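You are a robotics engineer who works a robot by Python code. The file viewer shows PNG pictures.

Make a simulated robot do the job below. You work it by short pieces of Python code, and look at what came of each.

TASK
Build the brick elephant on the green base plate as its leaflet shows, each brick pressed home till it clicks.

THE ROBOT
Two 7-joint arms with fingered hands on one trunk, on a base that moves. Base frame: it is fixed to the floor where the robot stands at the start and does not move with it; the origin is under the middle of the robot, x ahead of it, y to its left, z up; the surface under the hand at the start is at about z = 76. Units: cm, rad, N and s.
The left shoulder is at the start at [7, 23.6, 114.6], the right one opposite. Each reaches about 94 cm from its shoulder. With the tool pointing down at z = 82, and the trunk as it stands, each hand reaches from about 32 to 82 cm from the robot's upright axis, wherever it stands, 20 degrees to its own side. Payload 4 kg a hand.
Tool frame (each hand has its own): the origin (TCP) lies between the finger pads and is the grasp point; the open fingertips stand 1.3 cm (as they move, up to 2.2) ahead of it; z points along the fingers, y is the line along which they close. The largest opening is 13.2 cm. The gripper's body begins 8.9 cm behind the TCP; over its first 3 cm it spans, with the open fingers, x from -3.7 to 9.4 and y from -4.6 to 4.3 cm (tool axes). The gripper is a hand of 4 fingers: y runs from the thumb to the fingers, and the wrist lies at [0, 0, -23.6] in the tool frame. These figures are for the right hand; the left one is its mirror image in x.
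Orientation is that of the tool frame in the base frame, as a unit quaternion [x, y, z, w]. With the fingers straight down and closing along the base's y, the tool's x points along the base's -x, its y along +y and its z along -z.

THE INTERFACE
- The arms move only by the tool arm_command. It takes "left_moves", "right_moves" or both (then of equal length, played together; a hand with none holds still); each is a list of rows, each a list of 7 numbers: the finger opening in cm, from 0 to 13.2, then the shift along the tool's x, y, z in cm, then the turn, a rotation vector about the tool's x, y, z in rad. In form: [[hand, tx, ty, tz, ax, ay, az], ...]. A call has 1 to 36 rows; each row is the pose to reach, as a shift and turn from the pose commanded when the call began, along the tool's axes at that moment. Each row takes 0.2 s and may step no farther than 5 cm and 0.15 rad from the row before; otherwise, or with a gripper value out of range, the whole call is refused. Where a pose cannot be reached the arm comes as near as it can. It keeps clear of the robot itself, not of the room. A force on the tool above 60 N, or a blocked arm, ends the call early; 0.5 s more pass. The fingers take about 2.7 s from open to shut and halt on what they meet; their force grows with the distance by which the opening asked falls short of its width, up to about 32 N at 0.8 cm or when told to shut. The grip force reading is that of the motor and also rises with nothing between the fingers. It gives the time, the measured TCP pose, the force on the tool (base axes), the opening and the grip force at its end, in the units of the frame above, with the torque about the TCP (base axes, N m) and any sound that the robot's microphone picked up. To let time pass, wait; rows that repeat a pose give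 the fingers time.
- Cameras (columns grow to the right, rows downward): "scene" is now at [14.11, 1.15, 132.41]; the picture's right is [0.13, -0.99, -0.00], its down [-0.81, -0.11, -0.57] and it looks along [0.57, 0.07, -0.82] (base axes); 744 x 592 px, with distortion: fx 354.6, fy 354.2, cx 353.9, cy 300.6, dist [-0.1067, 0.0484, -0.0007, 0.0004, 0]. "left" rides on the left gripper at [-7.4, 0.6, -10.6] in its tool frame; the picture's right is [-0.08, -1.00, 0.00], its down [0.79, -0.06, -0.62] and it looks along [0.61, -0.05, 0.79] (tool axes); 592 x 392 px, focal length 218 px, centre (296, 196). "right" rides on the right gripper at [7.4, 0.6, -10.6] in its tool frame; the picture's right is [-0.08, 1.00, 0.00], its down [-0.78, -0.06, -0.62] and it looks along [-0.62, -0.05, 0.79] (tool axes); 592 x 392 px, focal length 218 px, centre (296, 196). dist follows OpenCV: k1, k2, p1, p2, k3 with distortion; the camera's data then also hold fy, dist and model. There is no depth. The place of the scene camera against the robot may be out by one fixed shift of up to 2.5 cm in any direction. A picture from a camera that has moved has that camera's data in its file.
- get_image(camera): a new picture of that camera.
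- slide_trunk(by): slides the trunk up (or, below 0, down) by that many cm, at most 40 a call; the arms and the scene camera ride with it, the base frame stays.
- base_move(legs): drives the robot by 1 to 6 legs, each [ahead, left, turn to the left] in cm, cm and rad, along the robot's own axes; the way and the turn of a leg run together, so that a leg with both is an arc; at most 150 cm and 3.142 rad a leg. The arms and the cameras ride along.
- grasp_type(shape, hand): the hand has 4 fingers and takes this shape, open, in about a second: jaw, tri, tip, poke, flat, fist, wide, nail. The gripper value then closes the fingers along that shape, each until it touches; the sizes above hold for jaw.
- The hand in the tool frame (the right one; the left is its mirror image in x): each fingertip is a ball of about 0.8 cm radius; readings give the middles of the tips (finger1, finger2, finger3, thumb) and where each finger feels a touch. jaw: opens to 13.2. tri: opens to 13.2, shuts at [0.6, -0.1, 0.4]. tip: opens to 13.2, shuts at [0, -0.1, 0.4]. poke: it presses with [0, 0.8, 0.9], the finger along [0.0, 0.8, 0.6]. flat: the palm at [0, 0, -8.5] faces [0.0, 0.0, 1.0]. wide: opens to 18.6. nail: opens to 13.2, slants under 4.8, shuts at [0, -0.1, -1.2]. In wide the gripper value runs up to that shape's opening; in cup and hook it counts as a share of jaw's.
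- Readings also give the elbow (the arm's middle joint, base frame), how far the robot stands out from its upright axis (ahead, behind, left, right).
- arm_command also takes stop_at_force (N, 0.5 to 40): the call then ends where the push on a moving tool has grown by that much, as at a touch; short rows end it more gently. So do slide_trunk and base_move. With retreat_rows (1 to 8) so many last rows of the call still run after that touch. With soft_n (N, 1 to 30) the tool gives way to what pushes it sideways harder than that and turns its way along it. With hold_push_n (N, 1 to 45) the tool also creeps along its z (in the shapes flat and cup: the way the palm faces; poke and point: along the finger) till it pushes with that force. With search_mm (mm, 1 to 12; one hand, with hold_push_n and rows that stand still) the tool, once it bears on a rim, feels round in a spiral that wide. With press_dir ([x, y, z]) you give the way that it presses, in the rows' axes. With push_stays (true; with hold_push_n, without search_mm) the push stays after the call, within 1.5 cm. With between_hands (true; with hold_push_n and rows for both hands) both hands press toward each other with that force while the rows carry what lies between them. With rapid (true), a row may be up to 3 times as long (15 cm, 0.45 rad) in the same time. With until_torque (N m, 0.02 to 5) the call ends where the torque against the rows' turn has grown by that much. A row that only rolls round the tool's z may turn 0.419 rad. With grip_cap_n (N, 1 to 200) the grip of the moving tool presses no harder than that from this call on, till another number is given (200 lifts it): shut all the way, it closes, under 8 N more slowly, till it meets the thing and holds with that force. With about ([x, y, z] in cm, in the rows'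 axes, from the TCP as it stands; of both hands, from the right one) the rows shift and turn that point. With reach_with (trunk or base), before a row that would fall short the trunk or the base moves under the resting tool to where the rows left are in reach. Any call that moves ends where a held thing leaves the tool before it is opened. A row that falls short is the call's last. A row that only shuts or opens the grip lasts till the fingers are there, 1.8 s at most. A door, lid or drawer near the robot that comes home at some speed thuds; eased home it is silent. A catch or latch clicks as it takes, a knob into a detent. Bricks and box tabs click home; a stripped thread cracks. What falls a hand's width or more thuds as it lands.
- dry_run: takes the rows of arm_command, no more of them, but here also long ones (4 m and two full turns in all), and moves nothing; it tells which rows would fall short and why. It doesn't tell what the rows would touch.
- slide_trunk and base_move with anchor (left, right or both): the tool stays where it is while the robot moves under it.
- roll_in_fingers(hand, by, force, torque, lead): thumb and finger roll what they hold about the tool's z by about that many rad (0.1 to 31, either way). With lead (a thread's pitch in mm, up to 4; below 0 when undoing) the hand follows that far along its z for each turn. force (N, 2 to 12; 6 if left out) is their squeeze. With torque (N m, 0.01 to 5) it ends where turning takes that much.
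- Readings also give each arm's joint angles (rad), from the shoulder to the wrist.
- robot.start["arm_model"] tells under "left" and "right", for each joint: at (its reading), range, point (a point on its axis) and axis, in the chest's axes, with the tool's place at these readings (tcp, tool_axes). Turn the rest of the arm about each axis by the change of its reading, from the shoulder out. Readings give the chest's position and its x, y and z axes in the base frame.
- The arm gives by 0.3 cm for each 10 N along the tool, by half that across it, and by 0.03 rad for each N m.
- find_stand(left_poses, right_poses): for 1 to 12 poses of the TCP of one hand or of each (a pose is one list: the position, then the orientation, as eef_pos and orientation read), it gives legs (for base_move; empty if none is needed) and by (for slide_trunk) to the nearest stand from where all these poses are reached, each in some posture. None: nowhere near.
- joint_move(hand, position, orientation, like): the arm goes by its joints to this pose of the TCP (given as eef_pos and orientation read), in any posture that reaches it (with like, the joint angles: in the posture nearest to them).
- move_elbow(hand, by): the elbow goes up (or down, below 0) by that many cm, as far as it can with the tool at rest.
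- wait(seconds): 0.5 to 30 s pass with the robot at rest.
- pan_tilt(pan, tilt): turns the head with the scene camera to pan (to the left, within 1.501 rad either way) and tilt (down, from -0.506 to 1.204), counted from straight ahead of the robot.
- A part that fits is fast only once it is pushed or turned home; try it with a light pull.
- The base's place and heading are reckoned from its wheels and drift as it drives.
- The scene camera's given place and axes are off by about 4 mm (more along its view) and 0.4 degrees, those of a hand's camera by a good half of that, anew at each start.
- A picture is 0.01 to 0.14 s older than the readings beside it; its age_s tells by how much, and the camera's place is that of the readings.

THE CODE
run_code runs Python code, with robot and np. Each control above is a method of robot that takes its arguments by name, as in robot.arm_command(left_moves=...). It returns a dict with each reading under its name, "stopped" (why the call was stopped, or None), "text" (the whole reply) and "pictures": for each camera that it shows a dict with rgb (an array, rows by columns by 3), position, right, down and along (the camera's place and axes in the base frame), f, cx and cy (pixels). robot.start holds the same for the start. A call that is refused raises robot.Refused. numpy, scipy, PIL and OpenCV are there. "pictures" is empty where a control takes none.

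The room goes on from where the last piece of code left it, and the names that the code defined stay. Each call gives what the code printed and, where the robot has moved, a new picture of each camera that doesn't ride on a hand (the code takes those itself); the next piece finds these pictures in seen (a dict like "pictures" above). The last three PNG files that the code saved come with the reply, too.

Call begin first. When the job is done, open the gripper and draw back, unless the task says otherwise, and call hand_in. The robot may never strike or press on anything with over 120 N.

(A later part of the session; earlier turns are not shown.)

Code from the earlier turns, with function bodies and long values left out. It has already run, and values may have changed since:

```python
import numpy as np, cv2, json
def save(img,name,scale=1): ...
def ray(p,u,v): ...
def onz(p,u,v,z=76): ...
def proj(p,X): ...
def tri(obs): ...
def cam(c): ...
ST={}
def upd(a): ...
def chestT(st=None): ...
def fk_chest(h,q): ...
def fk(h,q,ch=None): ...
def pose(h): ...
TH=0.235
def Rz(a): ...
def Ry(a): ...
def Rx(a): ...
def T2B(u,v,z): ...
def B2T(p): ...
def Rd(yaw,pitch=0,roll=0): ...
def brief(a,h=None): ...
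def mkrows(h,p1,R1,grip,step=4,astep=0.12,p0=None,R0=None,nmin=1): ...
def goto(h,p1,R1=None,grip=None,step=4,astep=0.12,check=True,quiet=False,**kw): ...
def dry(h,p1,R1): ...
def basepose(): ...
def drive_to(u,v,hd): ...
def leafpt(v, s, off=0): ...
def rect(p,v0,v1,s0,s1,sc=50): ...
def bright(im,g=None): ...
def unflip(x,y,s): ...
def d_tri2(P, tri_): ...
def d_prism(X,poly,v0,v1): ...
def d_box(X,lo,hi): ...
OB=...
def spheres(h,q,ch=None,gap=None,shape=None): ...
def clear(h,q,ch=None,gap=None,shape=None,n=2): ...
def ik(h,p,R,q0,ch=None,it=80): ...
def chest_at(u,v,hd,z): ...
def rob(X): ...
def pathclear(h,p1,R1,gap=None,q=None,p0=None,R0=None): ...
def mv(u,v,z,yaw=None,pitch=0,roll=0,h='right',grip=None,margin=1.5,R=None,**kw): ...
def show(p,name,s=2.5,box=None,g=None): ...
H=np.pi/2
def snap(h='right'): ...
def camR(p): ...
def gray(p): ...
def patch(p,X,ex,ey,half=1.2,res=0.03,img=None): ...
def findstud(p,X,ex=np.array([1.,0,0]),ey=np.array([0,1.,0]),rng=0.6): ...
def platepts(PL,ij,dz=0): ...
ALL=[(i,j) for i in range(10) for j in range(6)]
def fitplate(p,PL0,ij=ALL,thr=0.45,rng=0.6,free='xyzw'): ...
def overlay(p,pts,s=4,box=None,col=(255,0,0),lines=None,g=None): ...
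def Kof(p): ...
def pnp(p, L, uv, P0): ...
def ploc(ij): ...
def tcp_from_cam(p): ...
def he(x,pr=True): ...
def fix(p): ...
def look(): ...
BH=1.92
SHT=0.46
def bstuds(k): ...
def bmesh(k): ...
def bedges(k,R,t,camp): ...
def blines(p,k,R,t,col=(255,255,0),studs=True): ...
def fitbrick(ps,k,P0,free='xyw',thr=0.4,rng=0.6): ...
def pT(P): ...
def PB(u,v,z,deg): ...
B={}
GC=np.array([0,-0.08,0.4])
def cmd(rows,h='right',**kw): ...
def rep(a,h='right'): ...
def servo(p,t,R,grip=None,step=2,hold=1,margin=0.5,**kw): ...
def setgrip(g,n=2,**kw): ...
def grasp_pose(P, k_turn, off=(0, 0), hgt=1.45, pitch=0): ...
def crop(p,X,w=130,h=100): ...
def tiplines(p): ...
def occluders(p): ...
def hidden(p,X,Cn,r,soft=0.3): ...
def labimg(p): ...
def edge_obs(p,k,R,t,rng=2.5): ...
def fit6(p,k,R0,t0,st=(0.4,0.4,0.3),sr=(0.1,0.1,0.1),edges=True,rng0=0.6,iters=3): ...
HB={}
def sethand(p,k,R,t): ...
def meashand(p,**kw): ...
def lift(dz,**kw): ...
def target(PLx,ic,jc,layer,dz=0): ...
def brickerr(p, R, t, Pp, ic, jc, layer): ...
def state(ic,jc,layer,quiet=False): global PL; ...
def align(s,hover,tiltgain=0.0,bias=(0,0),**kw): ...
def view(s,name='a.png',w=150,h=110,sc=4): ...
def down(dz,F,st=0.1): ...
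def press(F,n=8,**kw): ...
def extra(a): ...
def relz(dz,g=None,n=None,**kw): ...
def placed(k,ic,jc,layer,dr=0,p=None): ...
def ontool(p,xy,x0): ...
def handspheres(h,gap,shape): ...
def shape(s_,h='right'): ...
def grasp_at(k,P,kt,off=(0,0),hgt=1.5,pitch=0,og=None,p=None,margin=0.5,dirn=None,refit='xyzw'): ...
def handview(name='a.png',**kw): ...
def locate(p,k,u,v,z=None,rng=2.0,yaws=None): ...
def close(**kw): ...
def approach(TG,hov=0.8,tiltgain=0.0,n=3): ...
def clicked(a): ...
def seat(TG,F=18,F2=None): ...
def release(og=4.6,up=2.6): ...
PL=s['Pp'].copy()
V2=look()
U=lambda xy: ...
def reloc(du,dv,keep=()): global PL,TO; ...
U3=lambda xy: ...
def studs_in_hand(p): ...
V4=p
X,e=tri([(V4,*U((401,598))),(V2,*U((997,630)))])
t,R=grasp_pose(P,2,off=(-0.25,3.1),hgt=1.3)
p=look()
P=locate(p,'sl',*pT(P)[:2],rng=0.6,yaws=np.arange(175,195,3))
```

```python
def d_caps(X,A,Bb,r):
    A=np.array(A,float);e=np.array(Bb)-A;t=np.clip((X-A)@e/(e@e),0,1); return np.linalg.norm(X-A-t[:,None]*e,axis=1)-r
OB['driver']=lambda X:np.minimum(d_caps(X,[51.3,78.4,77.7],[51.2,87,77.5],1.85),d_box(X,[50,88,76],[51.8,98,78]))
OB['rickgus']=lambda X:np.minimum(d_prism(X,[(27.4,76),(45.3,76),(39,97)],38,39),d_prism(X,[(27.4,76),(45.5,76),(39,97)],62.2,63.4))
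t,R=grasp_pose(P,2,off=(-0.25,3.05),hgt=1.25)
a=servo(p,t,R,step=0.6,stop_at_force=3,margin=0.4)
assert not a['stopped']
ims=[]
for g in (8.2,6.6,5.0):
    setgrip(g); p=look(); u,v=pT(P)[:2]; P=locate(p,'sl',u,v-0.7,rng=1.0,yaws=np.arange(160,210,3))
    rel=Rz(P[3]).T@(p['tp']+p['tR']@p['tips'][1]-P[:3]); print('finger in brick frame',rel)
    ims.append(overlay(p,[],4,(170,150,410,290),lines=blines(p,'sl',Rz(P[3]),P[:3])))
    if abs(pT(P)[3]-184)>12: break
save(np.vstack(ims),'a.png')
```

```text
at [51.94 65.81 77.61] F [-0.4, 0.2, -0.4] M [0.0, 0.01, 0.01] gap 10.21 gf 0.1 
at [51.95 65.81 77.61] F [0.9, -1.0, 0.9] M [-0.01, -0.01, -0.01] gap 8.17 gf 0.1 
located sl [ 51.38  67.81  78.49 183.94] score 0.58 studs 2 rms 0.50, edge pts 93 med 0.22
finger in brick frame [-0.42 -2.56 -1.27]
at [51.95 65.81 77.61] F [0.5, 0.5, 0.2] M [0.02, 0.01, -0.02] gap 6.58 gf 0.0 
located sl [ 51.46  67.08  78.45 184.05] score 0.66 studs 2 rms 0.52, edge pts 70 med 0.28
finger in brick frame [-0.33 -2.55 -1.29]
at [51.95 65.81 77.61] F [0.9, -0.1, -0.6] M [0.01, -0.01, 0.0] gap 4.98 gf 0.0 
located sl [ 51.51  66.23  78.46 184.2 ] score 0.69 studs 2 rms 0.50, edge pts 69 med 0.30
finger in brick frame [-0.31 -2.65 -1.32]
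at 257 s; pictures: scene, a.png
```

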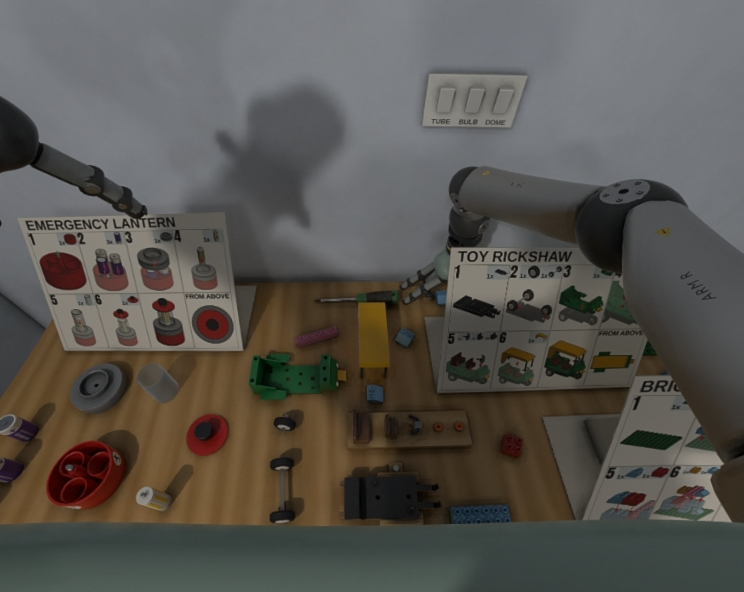

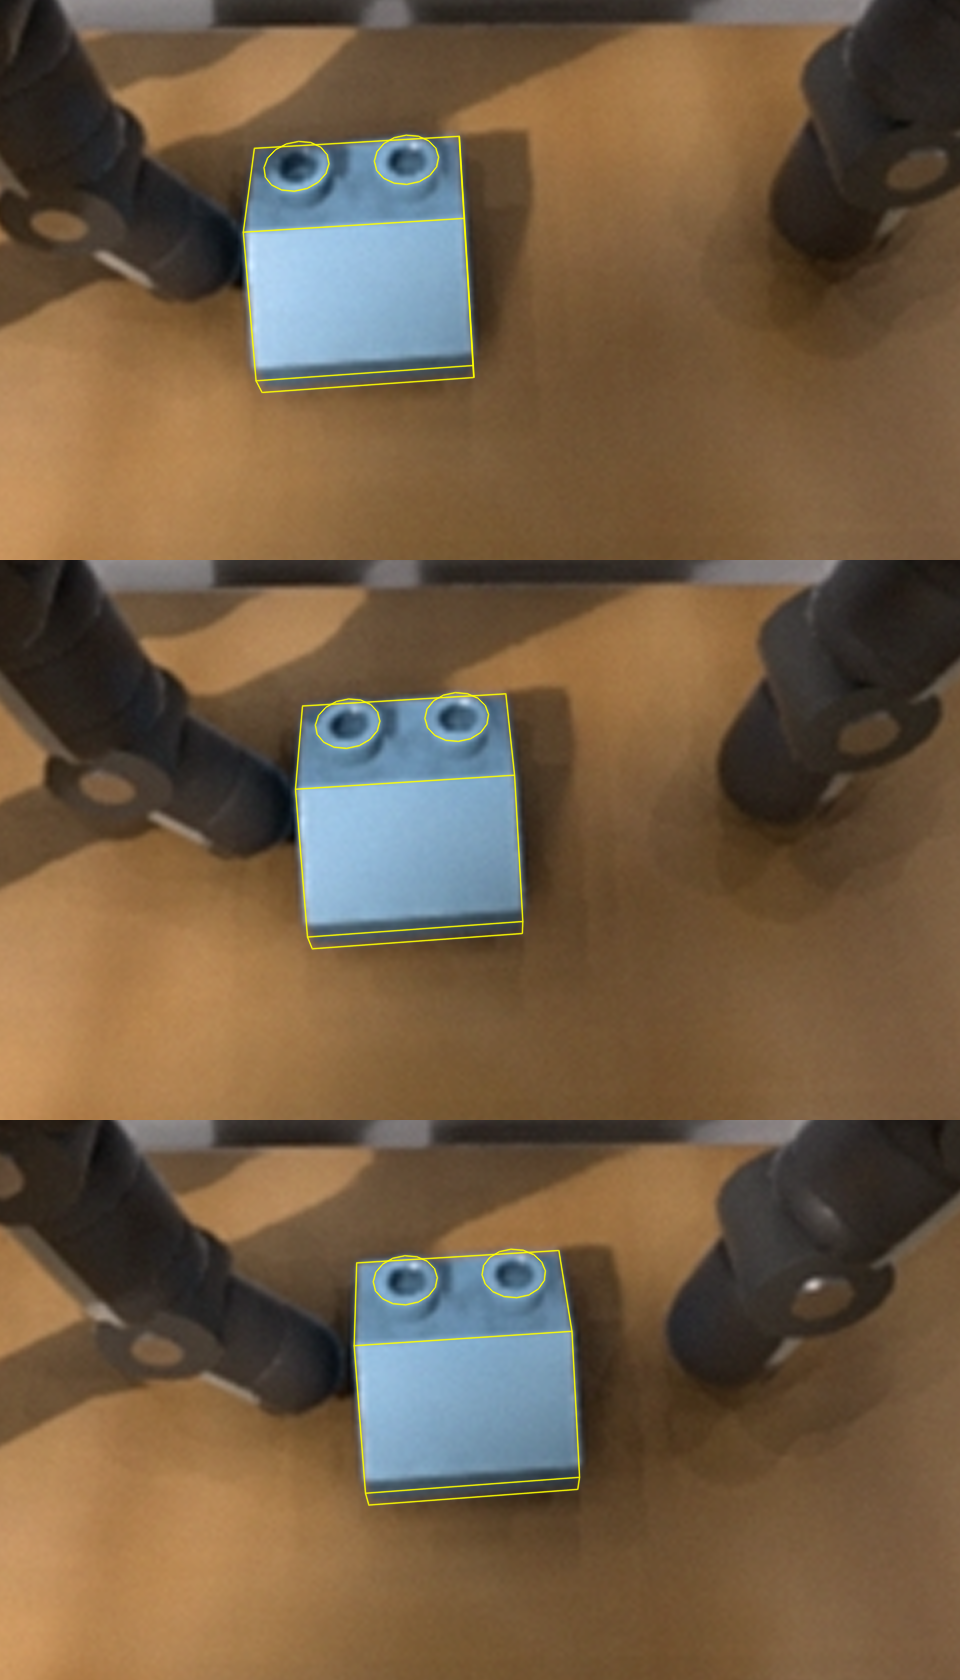

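```python
for sl_ in (0.5,0.6,0.7):
    SLIP=sl_; print(sl_,fit6(p,'sl',Rz(P[3]),P[:3],st=(.4,.4,.3),sr=(.005,.005,.1))[2])
SLIP=0.62
P=locate(p,'sl',*pT(P)[:2],rng=0.5,yaws=np.arange(178,192,3))
t,R=grasp_pose(P,2,off=(-0.25,0.25),hgt=1.6)
a=servo(p,t,R,step=0.6,stop_at_force=3,margin=0.3)
p=look(); Rb,tb,info=fit6(p,'sl',Rz(P[3]),P[:3],st=(.4,.4,.2),sr=(.005,.005,.1)); print(Rb.T@(p['tp']+p['tR']@GC-tb)+[0,0,SHT+BH],info)
tb=tb+Rb@[0,0.25,0]; sethand(p,'sl',Rb,tb); HB['dir']=0
close(); im1=handview(None)
lift(2.0)
im2=handview(None); save(np.vstack([im1,im2]),'a.png')
```

```text
0.5 studs 2 rms 0.59, edge pts 83 med 0.24
0.6 studs 2 rms 0.60, edge pts 84 med 0.22
0.7 studs 2 rms 0.52, edge pts 84 med 0.19
located sl [ 51.58  66.24  78.39 184.19] score 0.69 studs 2 rms 0.61, edge pts 84 med 0.20
at [51.84 66.26 78.12] F [0.0, 0.1, -0.3] M [-0.03, -0.03, -0.03] gap 4.99 gf 0.2 
[-0.18  0.19  1.63] studs 2 rms 0.46, edge pts 85 med 0.21
at [51.84 66.21 78.1 ] F [0.1, -0.3, -0.4] M [0.02, -0.01, 0.0] gap 2.88 gf 32.1 
  touch [None, [0.02, 1.49, 0.42], None, [-0.06, -1.58, 0.32]] tips [[2.25, 8.8, -0.19], [-0.04, 2.0, 0.49], [-2.28, 8.99, -0.15], [-0.06, -2.22, 0.2]]
in hand [ 0.13  0.04 -0.43] moved [-0.06  0.17 -0.08] turned deg [ 1.44 -0.04  0.59] studs 2 rms 0.28, edge pts 66 med 0.28
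  tilt of brick deg 1.6
at [51.88 66.24 80.09] F [-0.2, 0.3, -0.6] M [-0.01, 0.02, 0.02] gap 2.88 gf 31.8 
in hand [ 0.14  0.03 -0.45] moved [ 0.01 -0.01 -0.02] turned deg [-0.13  0.21 -0.2 ] studs 2 rms 0.34, edge pts 65 med 0.34
  tilt of brick deg 1.5
at 261 s; pictures: scene, a.png
```

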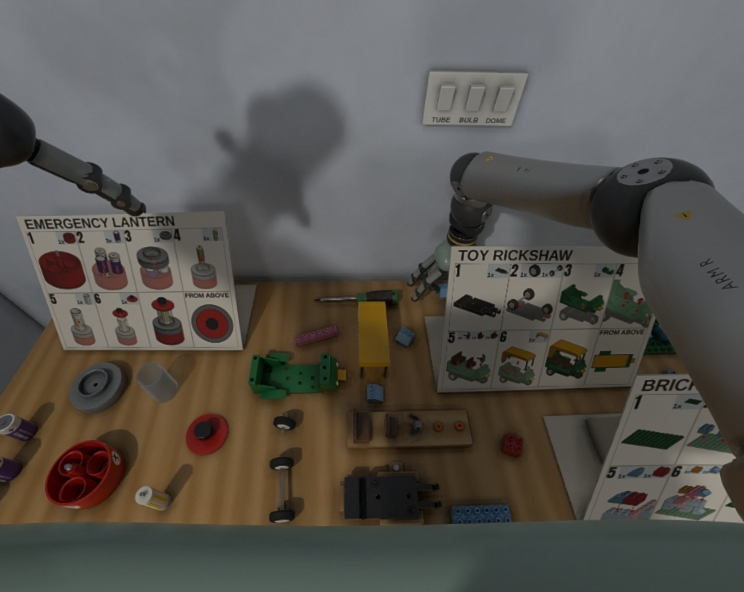

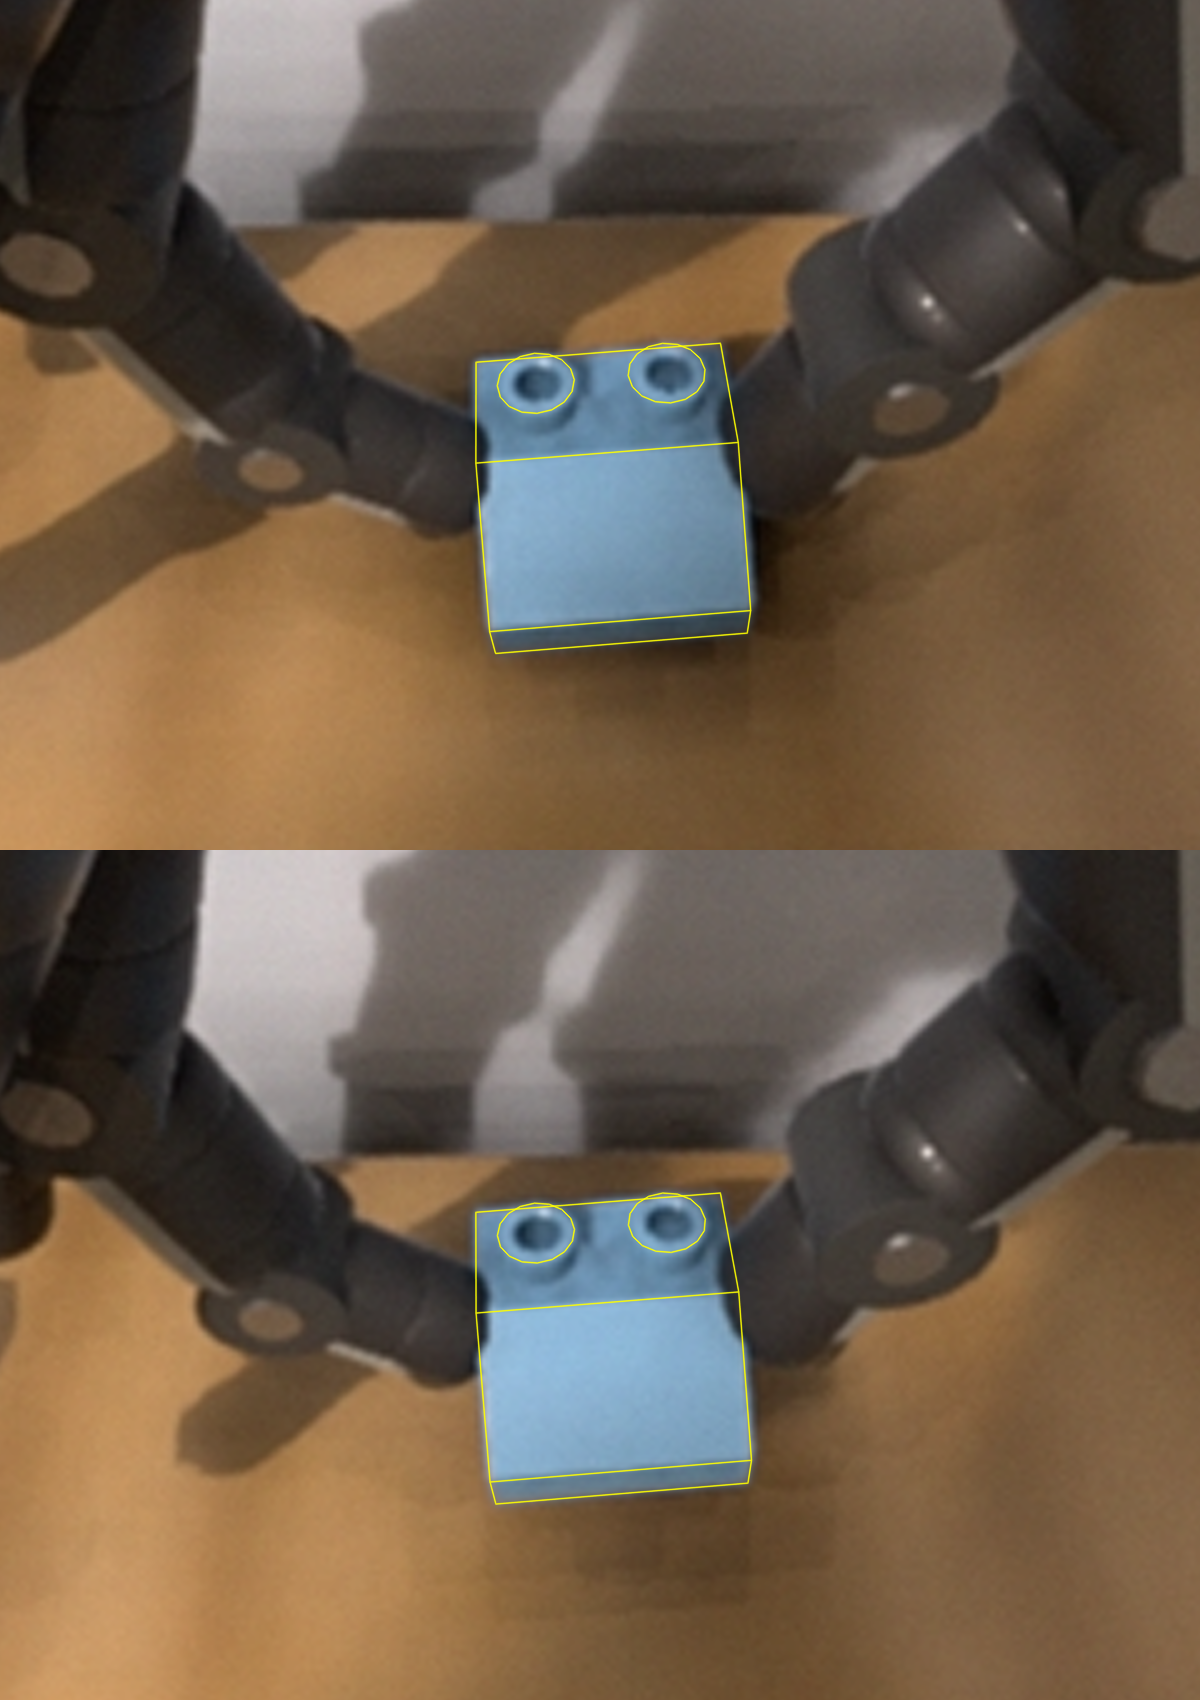

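```python
SLIP=0.68
mv(51.5,67,82.5,np.radians(2),margin=0.8,step=2)
mv(51.4,74.5,84.4,0,margin=0.8,step=2,stop_at_force=3)
mv(51,78,88,0,margin=0.8)
mv(44,82,96,0.3)
mv(34,82,114,H*0.5)
mv(28,68,117,H*0.5)
a=drive_to(-13,42,0)
handview(None)
mv(38,15,114,H)
mv(39.7,11.5,86,H)
p=look(); R,t=meashand(p)
save(overlay(p,[proj(p,x)[0] for x in platepts(PL,ALL)],3,(100,60,500,392),lines=blines(p,'sl',R,t)),'a.png')
```

```text
at [51.4  67.   82.46] err 0.11 0.005 F [0.2, 0.6, -0.2] gap 2.88 gf 31.7 clr (1.3, 'wall', 'hand') q [ 1.59  0.29 -2.11  0.95 -1.13  0.31  0.69]
at [51.47 74.59 84.46] err 0.13 0.007 F [-1.1, 0.2, -1.0] gap 2.88 gf 31.9 clr (1.6, 'wall', 'hand') q [ 1.59  0.14 -2.06  0.88 -1.2   0.32  0.78]
at [51.03 77.92 88.16] err 0.18 0.008 F [-0.2, 0.4, 0.4] gap 2.88 gf 32.0 clr (1.7, 'wall', 'hand') q [ 1.64  0.12 -2.    0.93 -1.26  0.3   0.85]
at [43.96 81.78 95.82] err 0.29 0.005 F [-0.5, -0.2, 0.9] gap 2.88 gf 31.6 clr (3.0, 'wall', 'hand') q [ 1.88  0.18 -2.03  1.38 -1.23  0.38  0.89]
at [ 34.12  82.22 113.99] err 0.25 0.005 F [0.7, 0.5, 0.2] gap 2.88 gf 32.2 clr (5.4, 'rickcard', 'hand') q [ 2.37  0.27 -2.01  1.77 -1.23  0.7   0.66]
at [ 27.98  67.98 116.88] err 0.12 0.008 F [-0.1, -0.9, -0.1] gap 2.88 gf 31.8 clr (14.5, 'rickcard', 'hand') q [ 2.63  0.65 -2.16  2.08 -1.28  0.76  0.51]
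base T [-13.1   42.08   0.  ] 0.01200000000000001 None
in hand [ 0.08  0.01 -0.43] moved [-0.06 -0.02  0.02] turned deg [-0.62  0.79  0.23] studs 1 rms 0.11, edge pts 64 med 0.19
  tilt of brick deg 1.0
at [ 38.08  15.14 114.07] err 0.18 0.002 F [0.0, -0.8, -0.3] gap 2.88 gf 31.8 clr (13.9, 'elcard', 'hand') q [ 2.58  0.62 -2.42  1.84 -1.23  0.7  -0.56]
at [39.6  11.76 85.93] err 0.28 0.002 F [-0.1, -0.7, 0.7] gap 2.88 gf 31.7 clr (9.5, 'elcard', 'hand') q [ 1.83  0.81 -2.21  1.74 -1.09  0.1  -0.66]
in hand [ 0.22  0.01 -0.59] moved [ 0.14 -0.   -0.16] turned deg [-0.25 -1.86 -0.96] studs 2 rms 0.16, edge pts 52 med 0.17
at 278 s; pictures: scene, a.png
```

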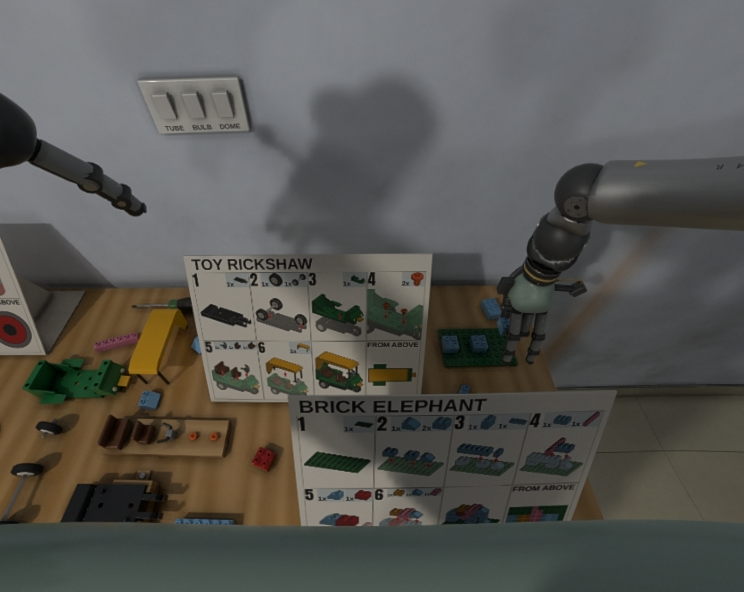

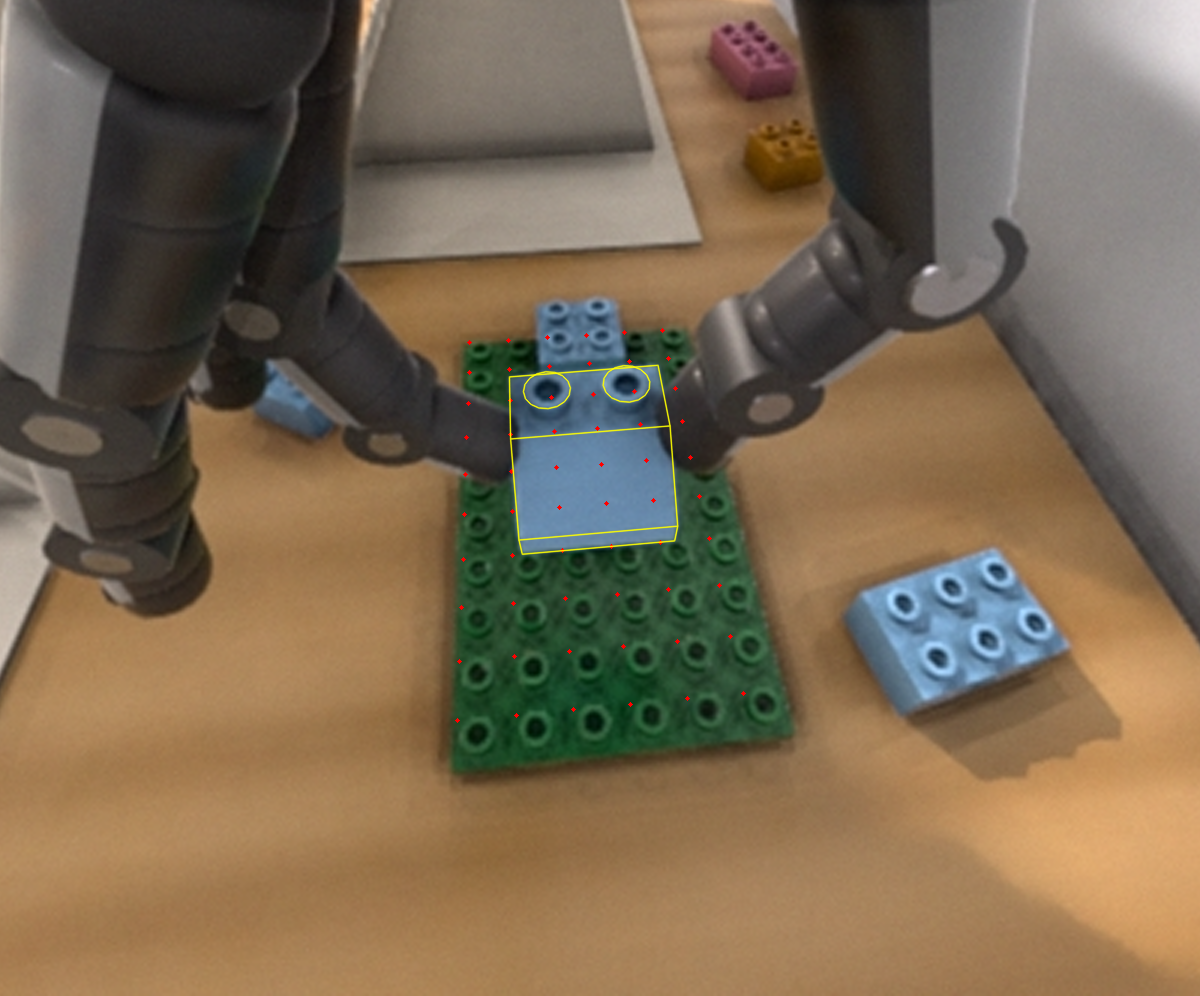

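```python
PLT=np.array([39.68,15.65])
def findplate(p,du=0,dv=0):
    global PL
    P0=PL+np.r_[Rz(TH)@[du,dv,0],0]
    Pp,ij,uv,e=fitplate(p,P0,rng=0.75,free='xyw'); Pp,ij,uv,e=fitplate(p,Pp,rng=0.35)
    d=B2T(Pp[:3])[:2]-PLT; print('plate off by',d,'yaw',pT(Pp)[3],'z',Pp[2],len(ij),e)
    reloc(*d); PL=Pp.copy(); return uv
uv=findplate(p,0.5,-0.45)
save(overlay(p,[proj(p,x)[0] for x in platepts(PL,ALL)],3,(200,130,420,340)),'b.png')
TG=(7.5,2.5,0)
HB['t']=np.array([0.14,0.01,-0.48])
HST=dict(st=(0.3,0.3,0.03))
def state(ic,jc,layer):
    p=look(); R,t=meashand(p,**HST); Pp,ij,uv,e=fitplate(p,PL,rng=0.5); 
    d,ang,Rw,bot,tb=brickerr(p,R,t,Pp,ic,jc,layer)
    print('plate',pT(Pp),len(ij),round(e,2),'| ERR',d,'deg',ang)
    return dict(p=p,R=R,t=t,Pp=Pp,uv=uv,d=d,ang=ang,Rw=Rw,bot=bot,tb=tb,n=len(ij))
tt=B2T(target(PL,*TG)); mv(tt[0],tt[1],81.3,H)
s=approach(TG); view(s)
```

```text
plate off by [ 0.48 -0.31] yaw -88.980397368144 z 77.11382234562465 23 0.08886465797943104
at [39.86 10.66 81.35] err 0.22 0.003 F [-0.1, 0.1, 0.6] gap 2.88 gf 32.2 clr (10.2, 'elgus', 'hand') q [ 1.68  0.81 -2.16  1.63 -1.05  0.04 -0.75]
in hand [ 0.15  0.   -0.52] moved [ 0.01 -0.01 -0.04] turned deg [-0.09  1.62  0.01] studs 2 rms 0.09, edge pts 50 med 0.32
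plate [ 39.73  15.54  77.17 -89.04] 24 0.16 | ERR [0.24 0.09 2.75] deg [ 0.8  -0.13 -0.57]
at [39.77 10.91 79.41] F [0.4, 1.3, 0.8] M [0.01, 0.02, 0.01] gap 2.89 gf 32.2 
in hand [ 0.16  0.01 -0.54] moved [ 0.02  0.01 -0.02] turned deg [ 0.77 -0.55  0.43] studs 2 rms 0.23, edge pts 65 med 0.30
plate [ 39.65  15.62  77.09 -89.11] 25 0.25 | ERR [0.07 0.   0.84] deg [ 1.51  0.4  -0.44]
at [39.85 11.01 79.42] F [0.5, -0.1, 0.3] M [0.01, 0.0, 0.02] gap 2.89 gf 32.1 
in hand [ 0.18  0.02 -0.55] moved [ 0.01  0.   -0.02] turned deg [-0.23 -0.18  0.03] studs 2 rms 0.26, edge pts 67 med 0.31
plate [ 39.69  15.63  77.16 -89.12] 26 0.23 | ERR [-0.02  0.05  0.87] deg [1.16 0.59 0.03]
at 281 s; pictures: scene, b.png, a.png
```

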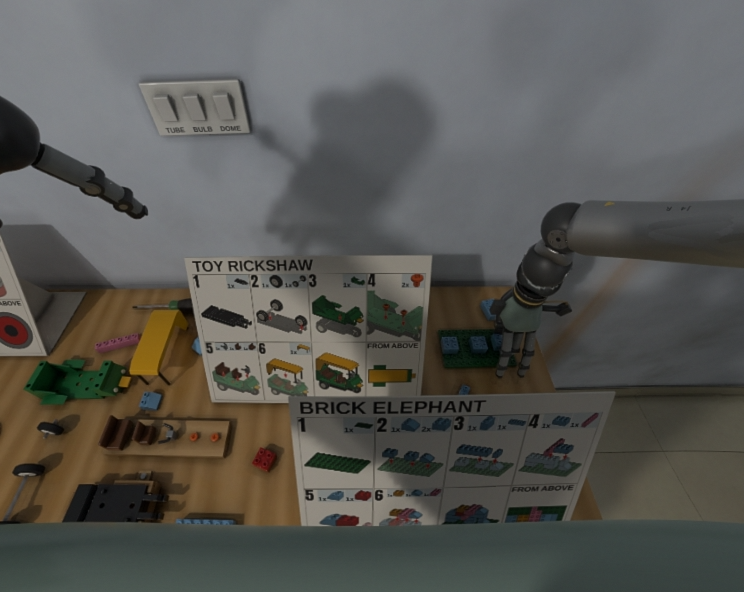

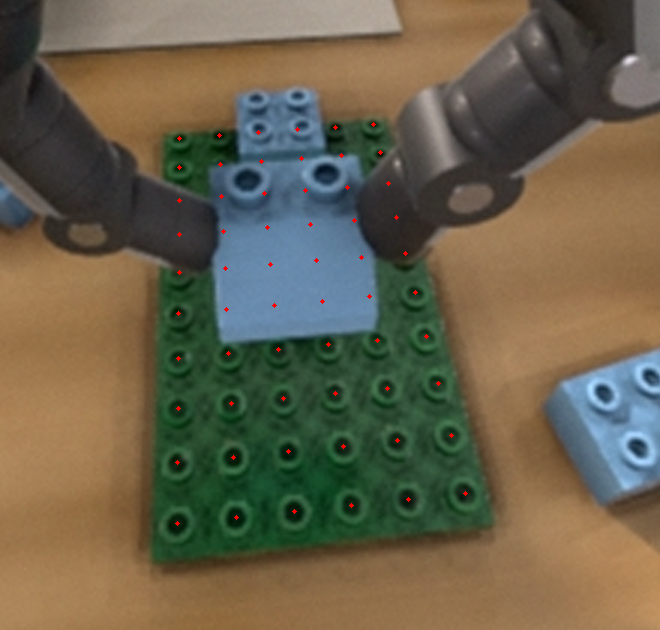

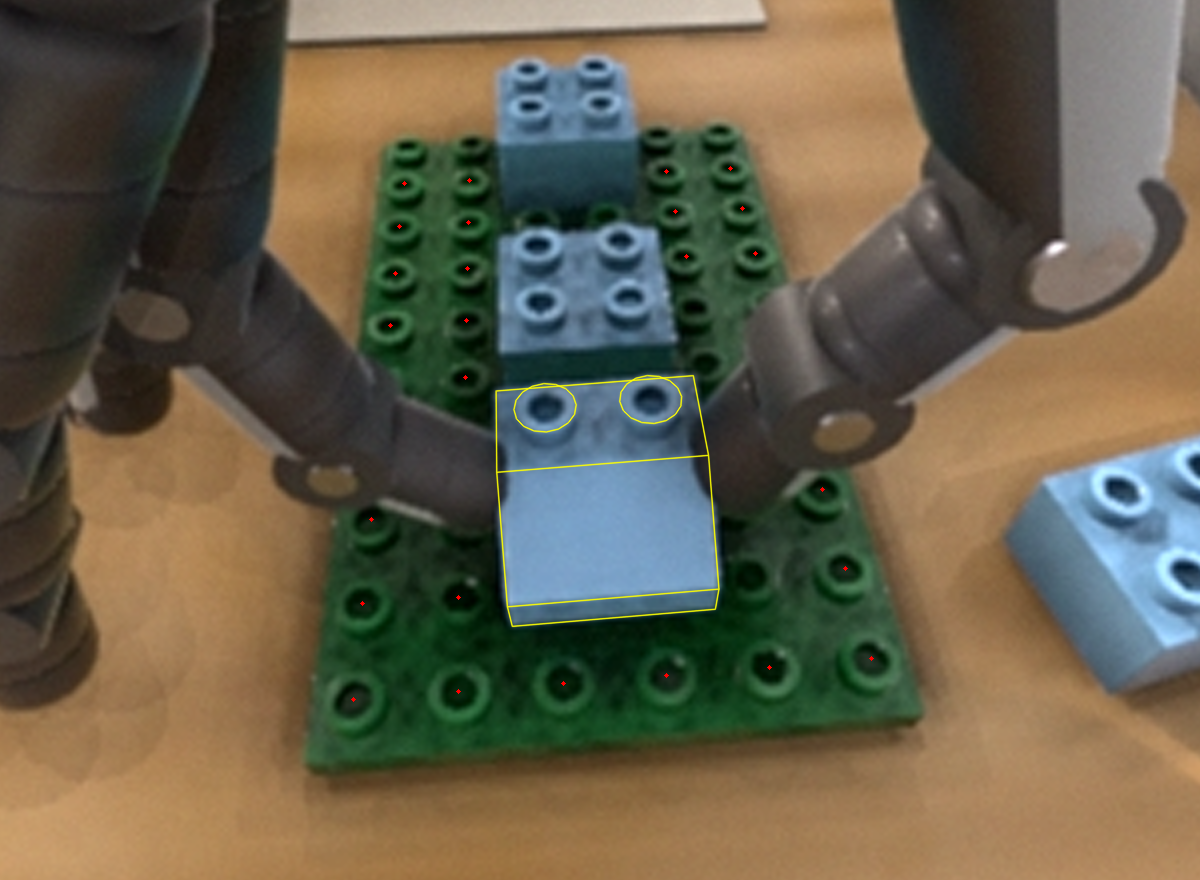

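```python
s,c=seat(TG,18); print('click',c); view(s)
```

```text
at [39.75 10.9  78.71] F [-1.1, -0.4, 0.0] M [-0.03, -0.01, 0.01] gap 2.87 gf 31.9 STOP: stopped in row 9 (right hand): the force on the tool changed by as much as was asked; the commanded pose now lies on the row's line, as far along as the tool got
in hand [ 0.18  0.04 -0.56] moved [ 0.    0.02 -0.01] turned deg [ 0.97 -0.15  0.43] studs 2 rms 0.23, edge pts 64 med 0.29
plate [ 39.73  15.52  77.14 -89.11] 25 0.23 | ERR [-0.06  0.04  0.29] deg [ 2.14  0.73 -0.43]
at [39.73 11.09 78.4 ] F [-1.5, -2.2, 17.6] M [-0.02, 0.11, 0.0] gap 2.92 gf 32.2 
  > heard: click
  meanF [-1.73, -2.01, 14.02] touch [None, [0.01, 1.58, 0.3], None, [-0.03, -1.59, 0.28]] tips [-0.04, 2.0, 0.49] [0.06, -2.08, 0.17]
in hand [ 0.15  0.08 -0.6 ] moved [-0.03  0.04 -0.04] turned deg [-1.04 -0.5   0.03] studs 2 rms 0.13, edge pts 65 med 0.30
plate [ 39.67  15.6   77.11 -89.04] 25 0.2 | ERR [-0.1   0.03 -0.09] deg [ 1.27  1.14 -0.57]
click True
at 285 s; pictures: scene, a.png
```

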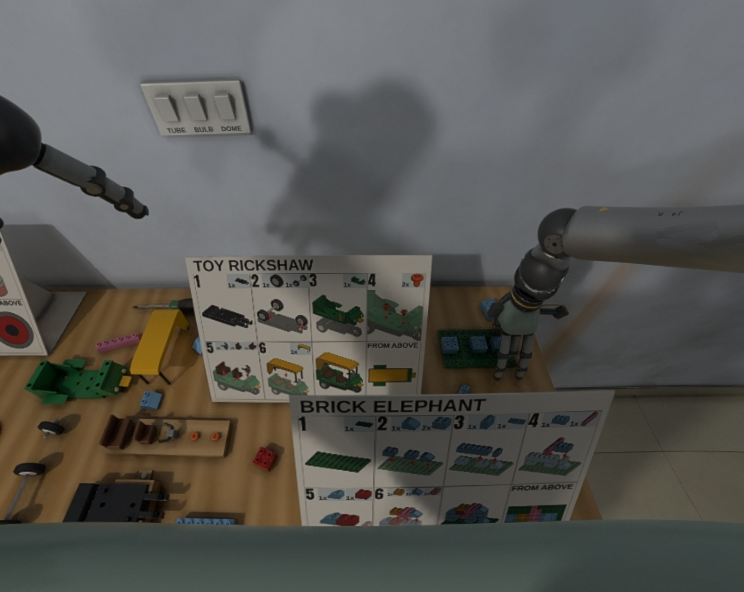

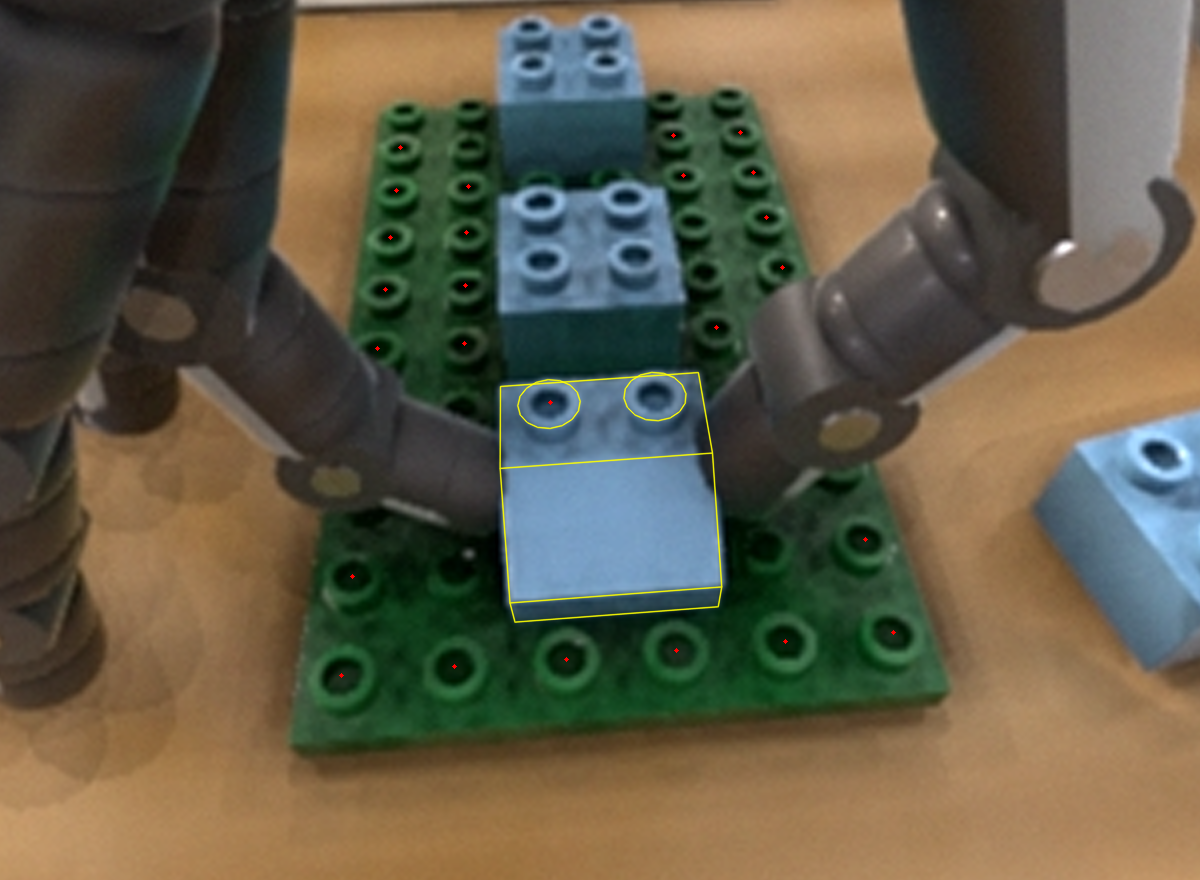

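```python
release()
mv(39.7,11,84,H)
s=placed('sl',*TG); PL=s['Pp'].copy()
mv(29,19,84,np.radians(72))
p=look(); P=locate(p,'12',28.7,20.9,yaws=np.arange(40,110,3))
save(overlay(p,[],4,(110,100,480,330),lines=blines(p,'12',Rz(P[3]),P[:3])),'a.png')
```

```text
at [39.73 10.97 78.45] F [-0.3, 0.3, 2.2] M [-0.02, 0.11, -0.05] gap 2.91 gf 32.1 
at [39.89 10.91 78.32] F [0.4, -0.8, 0.7] M [0.01, 0.02, -0.02] gap 4.37 gf 0.2 
at [39.78 11.06 80.93] F [0.7, -0.3, 0.2] M [0.03, 0.03, -0.01] gap 4.6 gf 0.0 
at [39.55 10.76 84.04] err 0.29 0.001 F [-0.8, -0.4, 0.6] gap 4.6 gf 0.1 clr (10.4, 'elgus', 'hand') q [ 1.72  0.83 -2.12  1.68 -1.12  0.05 -0.74]
plate [ 39.87  15.57  77.14 -88.08] 30 | placed sl off [ 0.21 -0.06  0.3 ] deg [ 1.56  4.03 -0.4 ] studs 2 rms 0.22, edge pts 86 med 0.27
Traceback (most recent call last):
  File "code59", line 5, in <module>
    mv(29,19,84,np.radians(72))
    ~~^^^^^^^^^^^^^^^^^^^^^^^^^
  File "code18", line 19, in mv
    if w[0]<margin: raise RuntimeError(f'clearance {w} ik {we}')
                    ^^^^^^^^^^^^^^^^^^^^^^^^^^^^^^^^^^^^^^^^^^^^
RuntimeError: clearance (0.9, 'elgus', 'hand', 0.88) ik 0.0
at 290 s; pictures: scene
```

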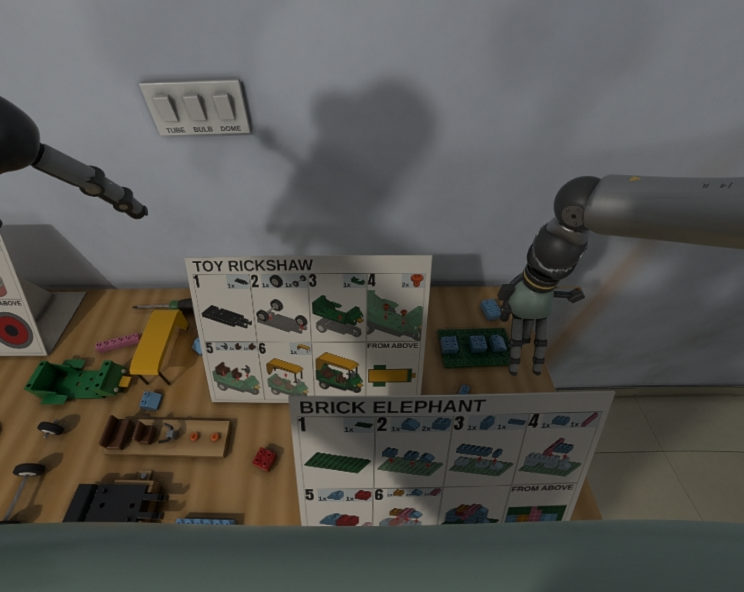

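```python
MODEL=[('22',0.5,2.5,0,0),('22',4.5,2.5,0,0),('sl',7.5,2.5,0,0),('12',7,2.5,1,0),('26',2.5,2.5,1,0),('16',4,2.5,2,0),('23',6,2.5,2,0),('sl',0.5,2.5,2,2),('22',2.5,2.5,2,0),('sl',6.5,2.5,3,0),('24',4.5,2.5,3,0),('22',2.5,2.5,3,0)]
def modelview(idx,p=None,name='a.png',sc=4,w=150,h=130):
    global PL
    p=p or look(); Pp,ij,uv,e=fitplate(p,PL,rng=0.5); print('plate',pT(Pp),len(ij),round(e,2)); L=[]
    if len(ij)>=12: PL=Pp.copy()
    for i in idx:
        k,ic,jc,la,dr=MODEL[i]; L+=blines(p,k,Rz(Pp[3]+dr*H),target(Pp,ic,jc,la))
    im=overlay(p,uv,sc,crop(p,Pp[:3]+[0,0,2],w,h),lines=L)
    if name: save(im,name)
    return im
mv(39.7,9,85,H)
modelview([0,1,2],name='b.png')
mv(35,19.5,84,np.radians(70))
mv(29,20,83,np.radians(70))
p=look(); P=locate(p,'12',28.7,20.9,yaws=np.arange(40,110,3))
save(overlay(p,[],4,(110,100,480,330),lines=blines(p,'12',Rz(P[3]),P[:3])),'a.png')
```

```text
at [39.88  9.22 84.9 ] err 0.30 0.003 F [-0.4, 0.8, -0.2] gap 4.6 gf 0.1 clr (11.1, 'elgus', 'hand') q [ 1.74  0.86 -2.12  1.66 -1.14  0.07 -0.78]
plate [ 39.83  15.68  77.18 -87.99] 35 0.22
at [34.92 19.4  83.98] err 0.13 0.006 F [0.9, 0.5, 1.2] gap 4.6 gf 0.1 clr (4.0, 'rickcard', 'hand') q [ 1.64  0.75 -2.02  1.88 -1.17 -0.08 -0.11]
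at [28.97 20.15 82.87] err 0.20 0.002 F [0.0, 0.7, -1.1] gap 4.63 gf 0.0 clr (2.3, 'elgus', 'hand') q [ 1.61  0.81 -2.03  2.07 -1.17 -0.18  0.  ]
located 12 [28.41 20.8  78.42 61.68] score 0.74 studs 2 rms 0.10, edge pts 71 med 0.13
at 292 s; pictures: scene, b.png, a.png
```

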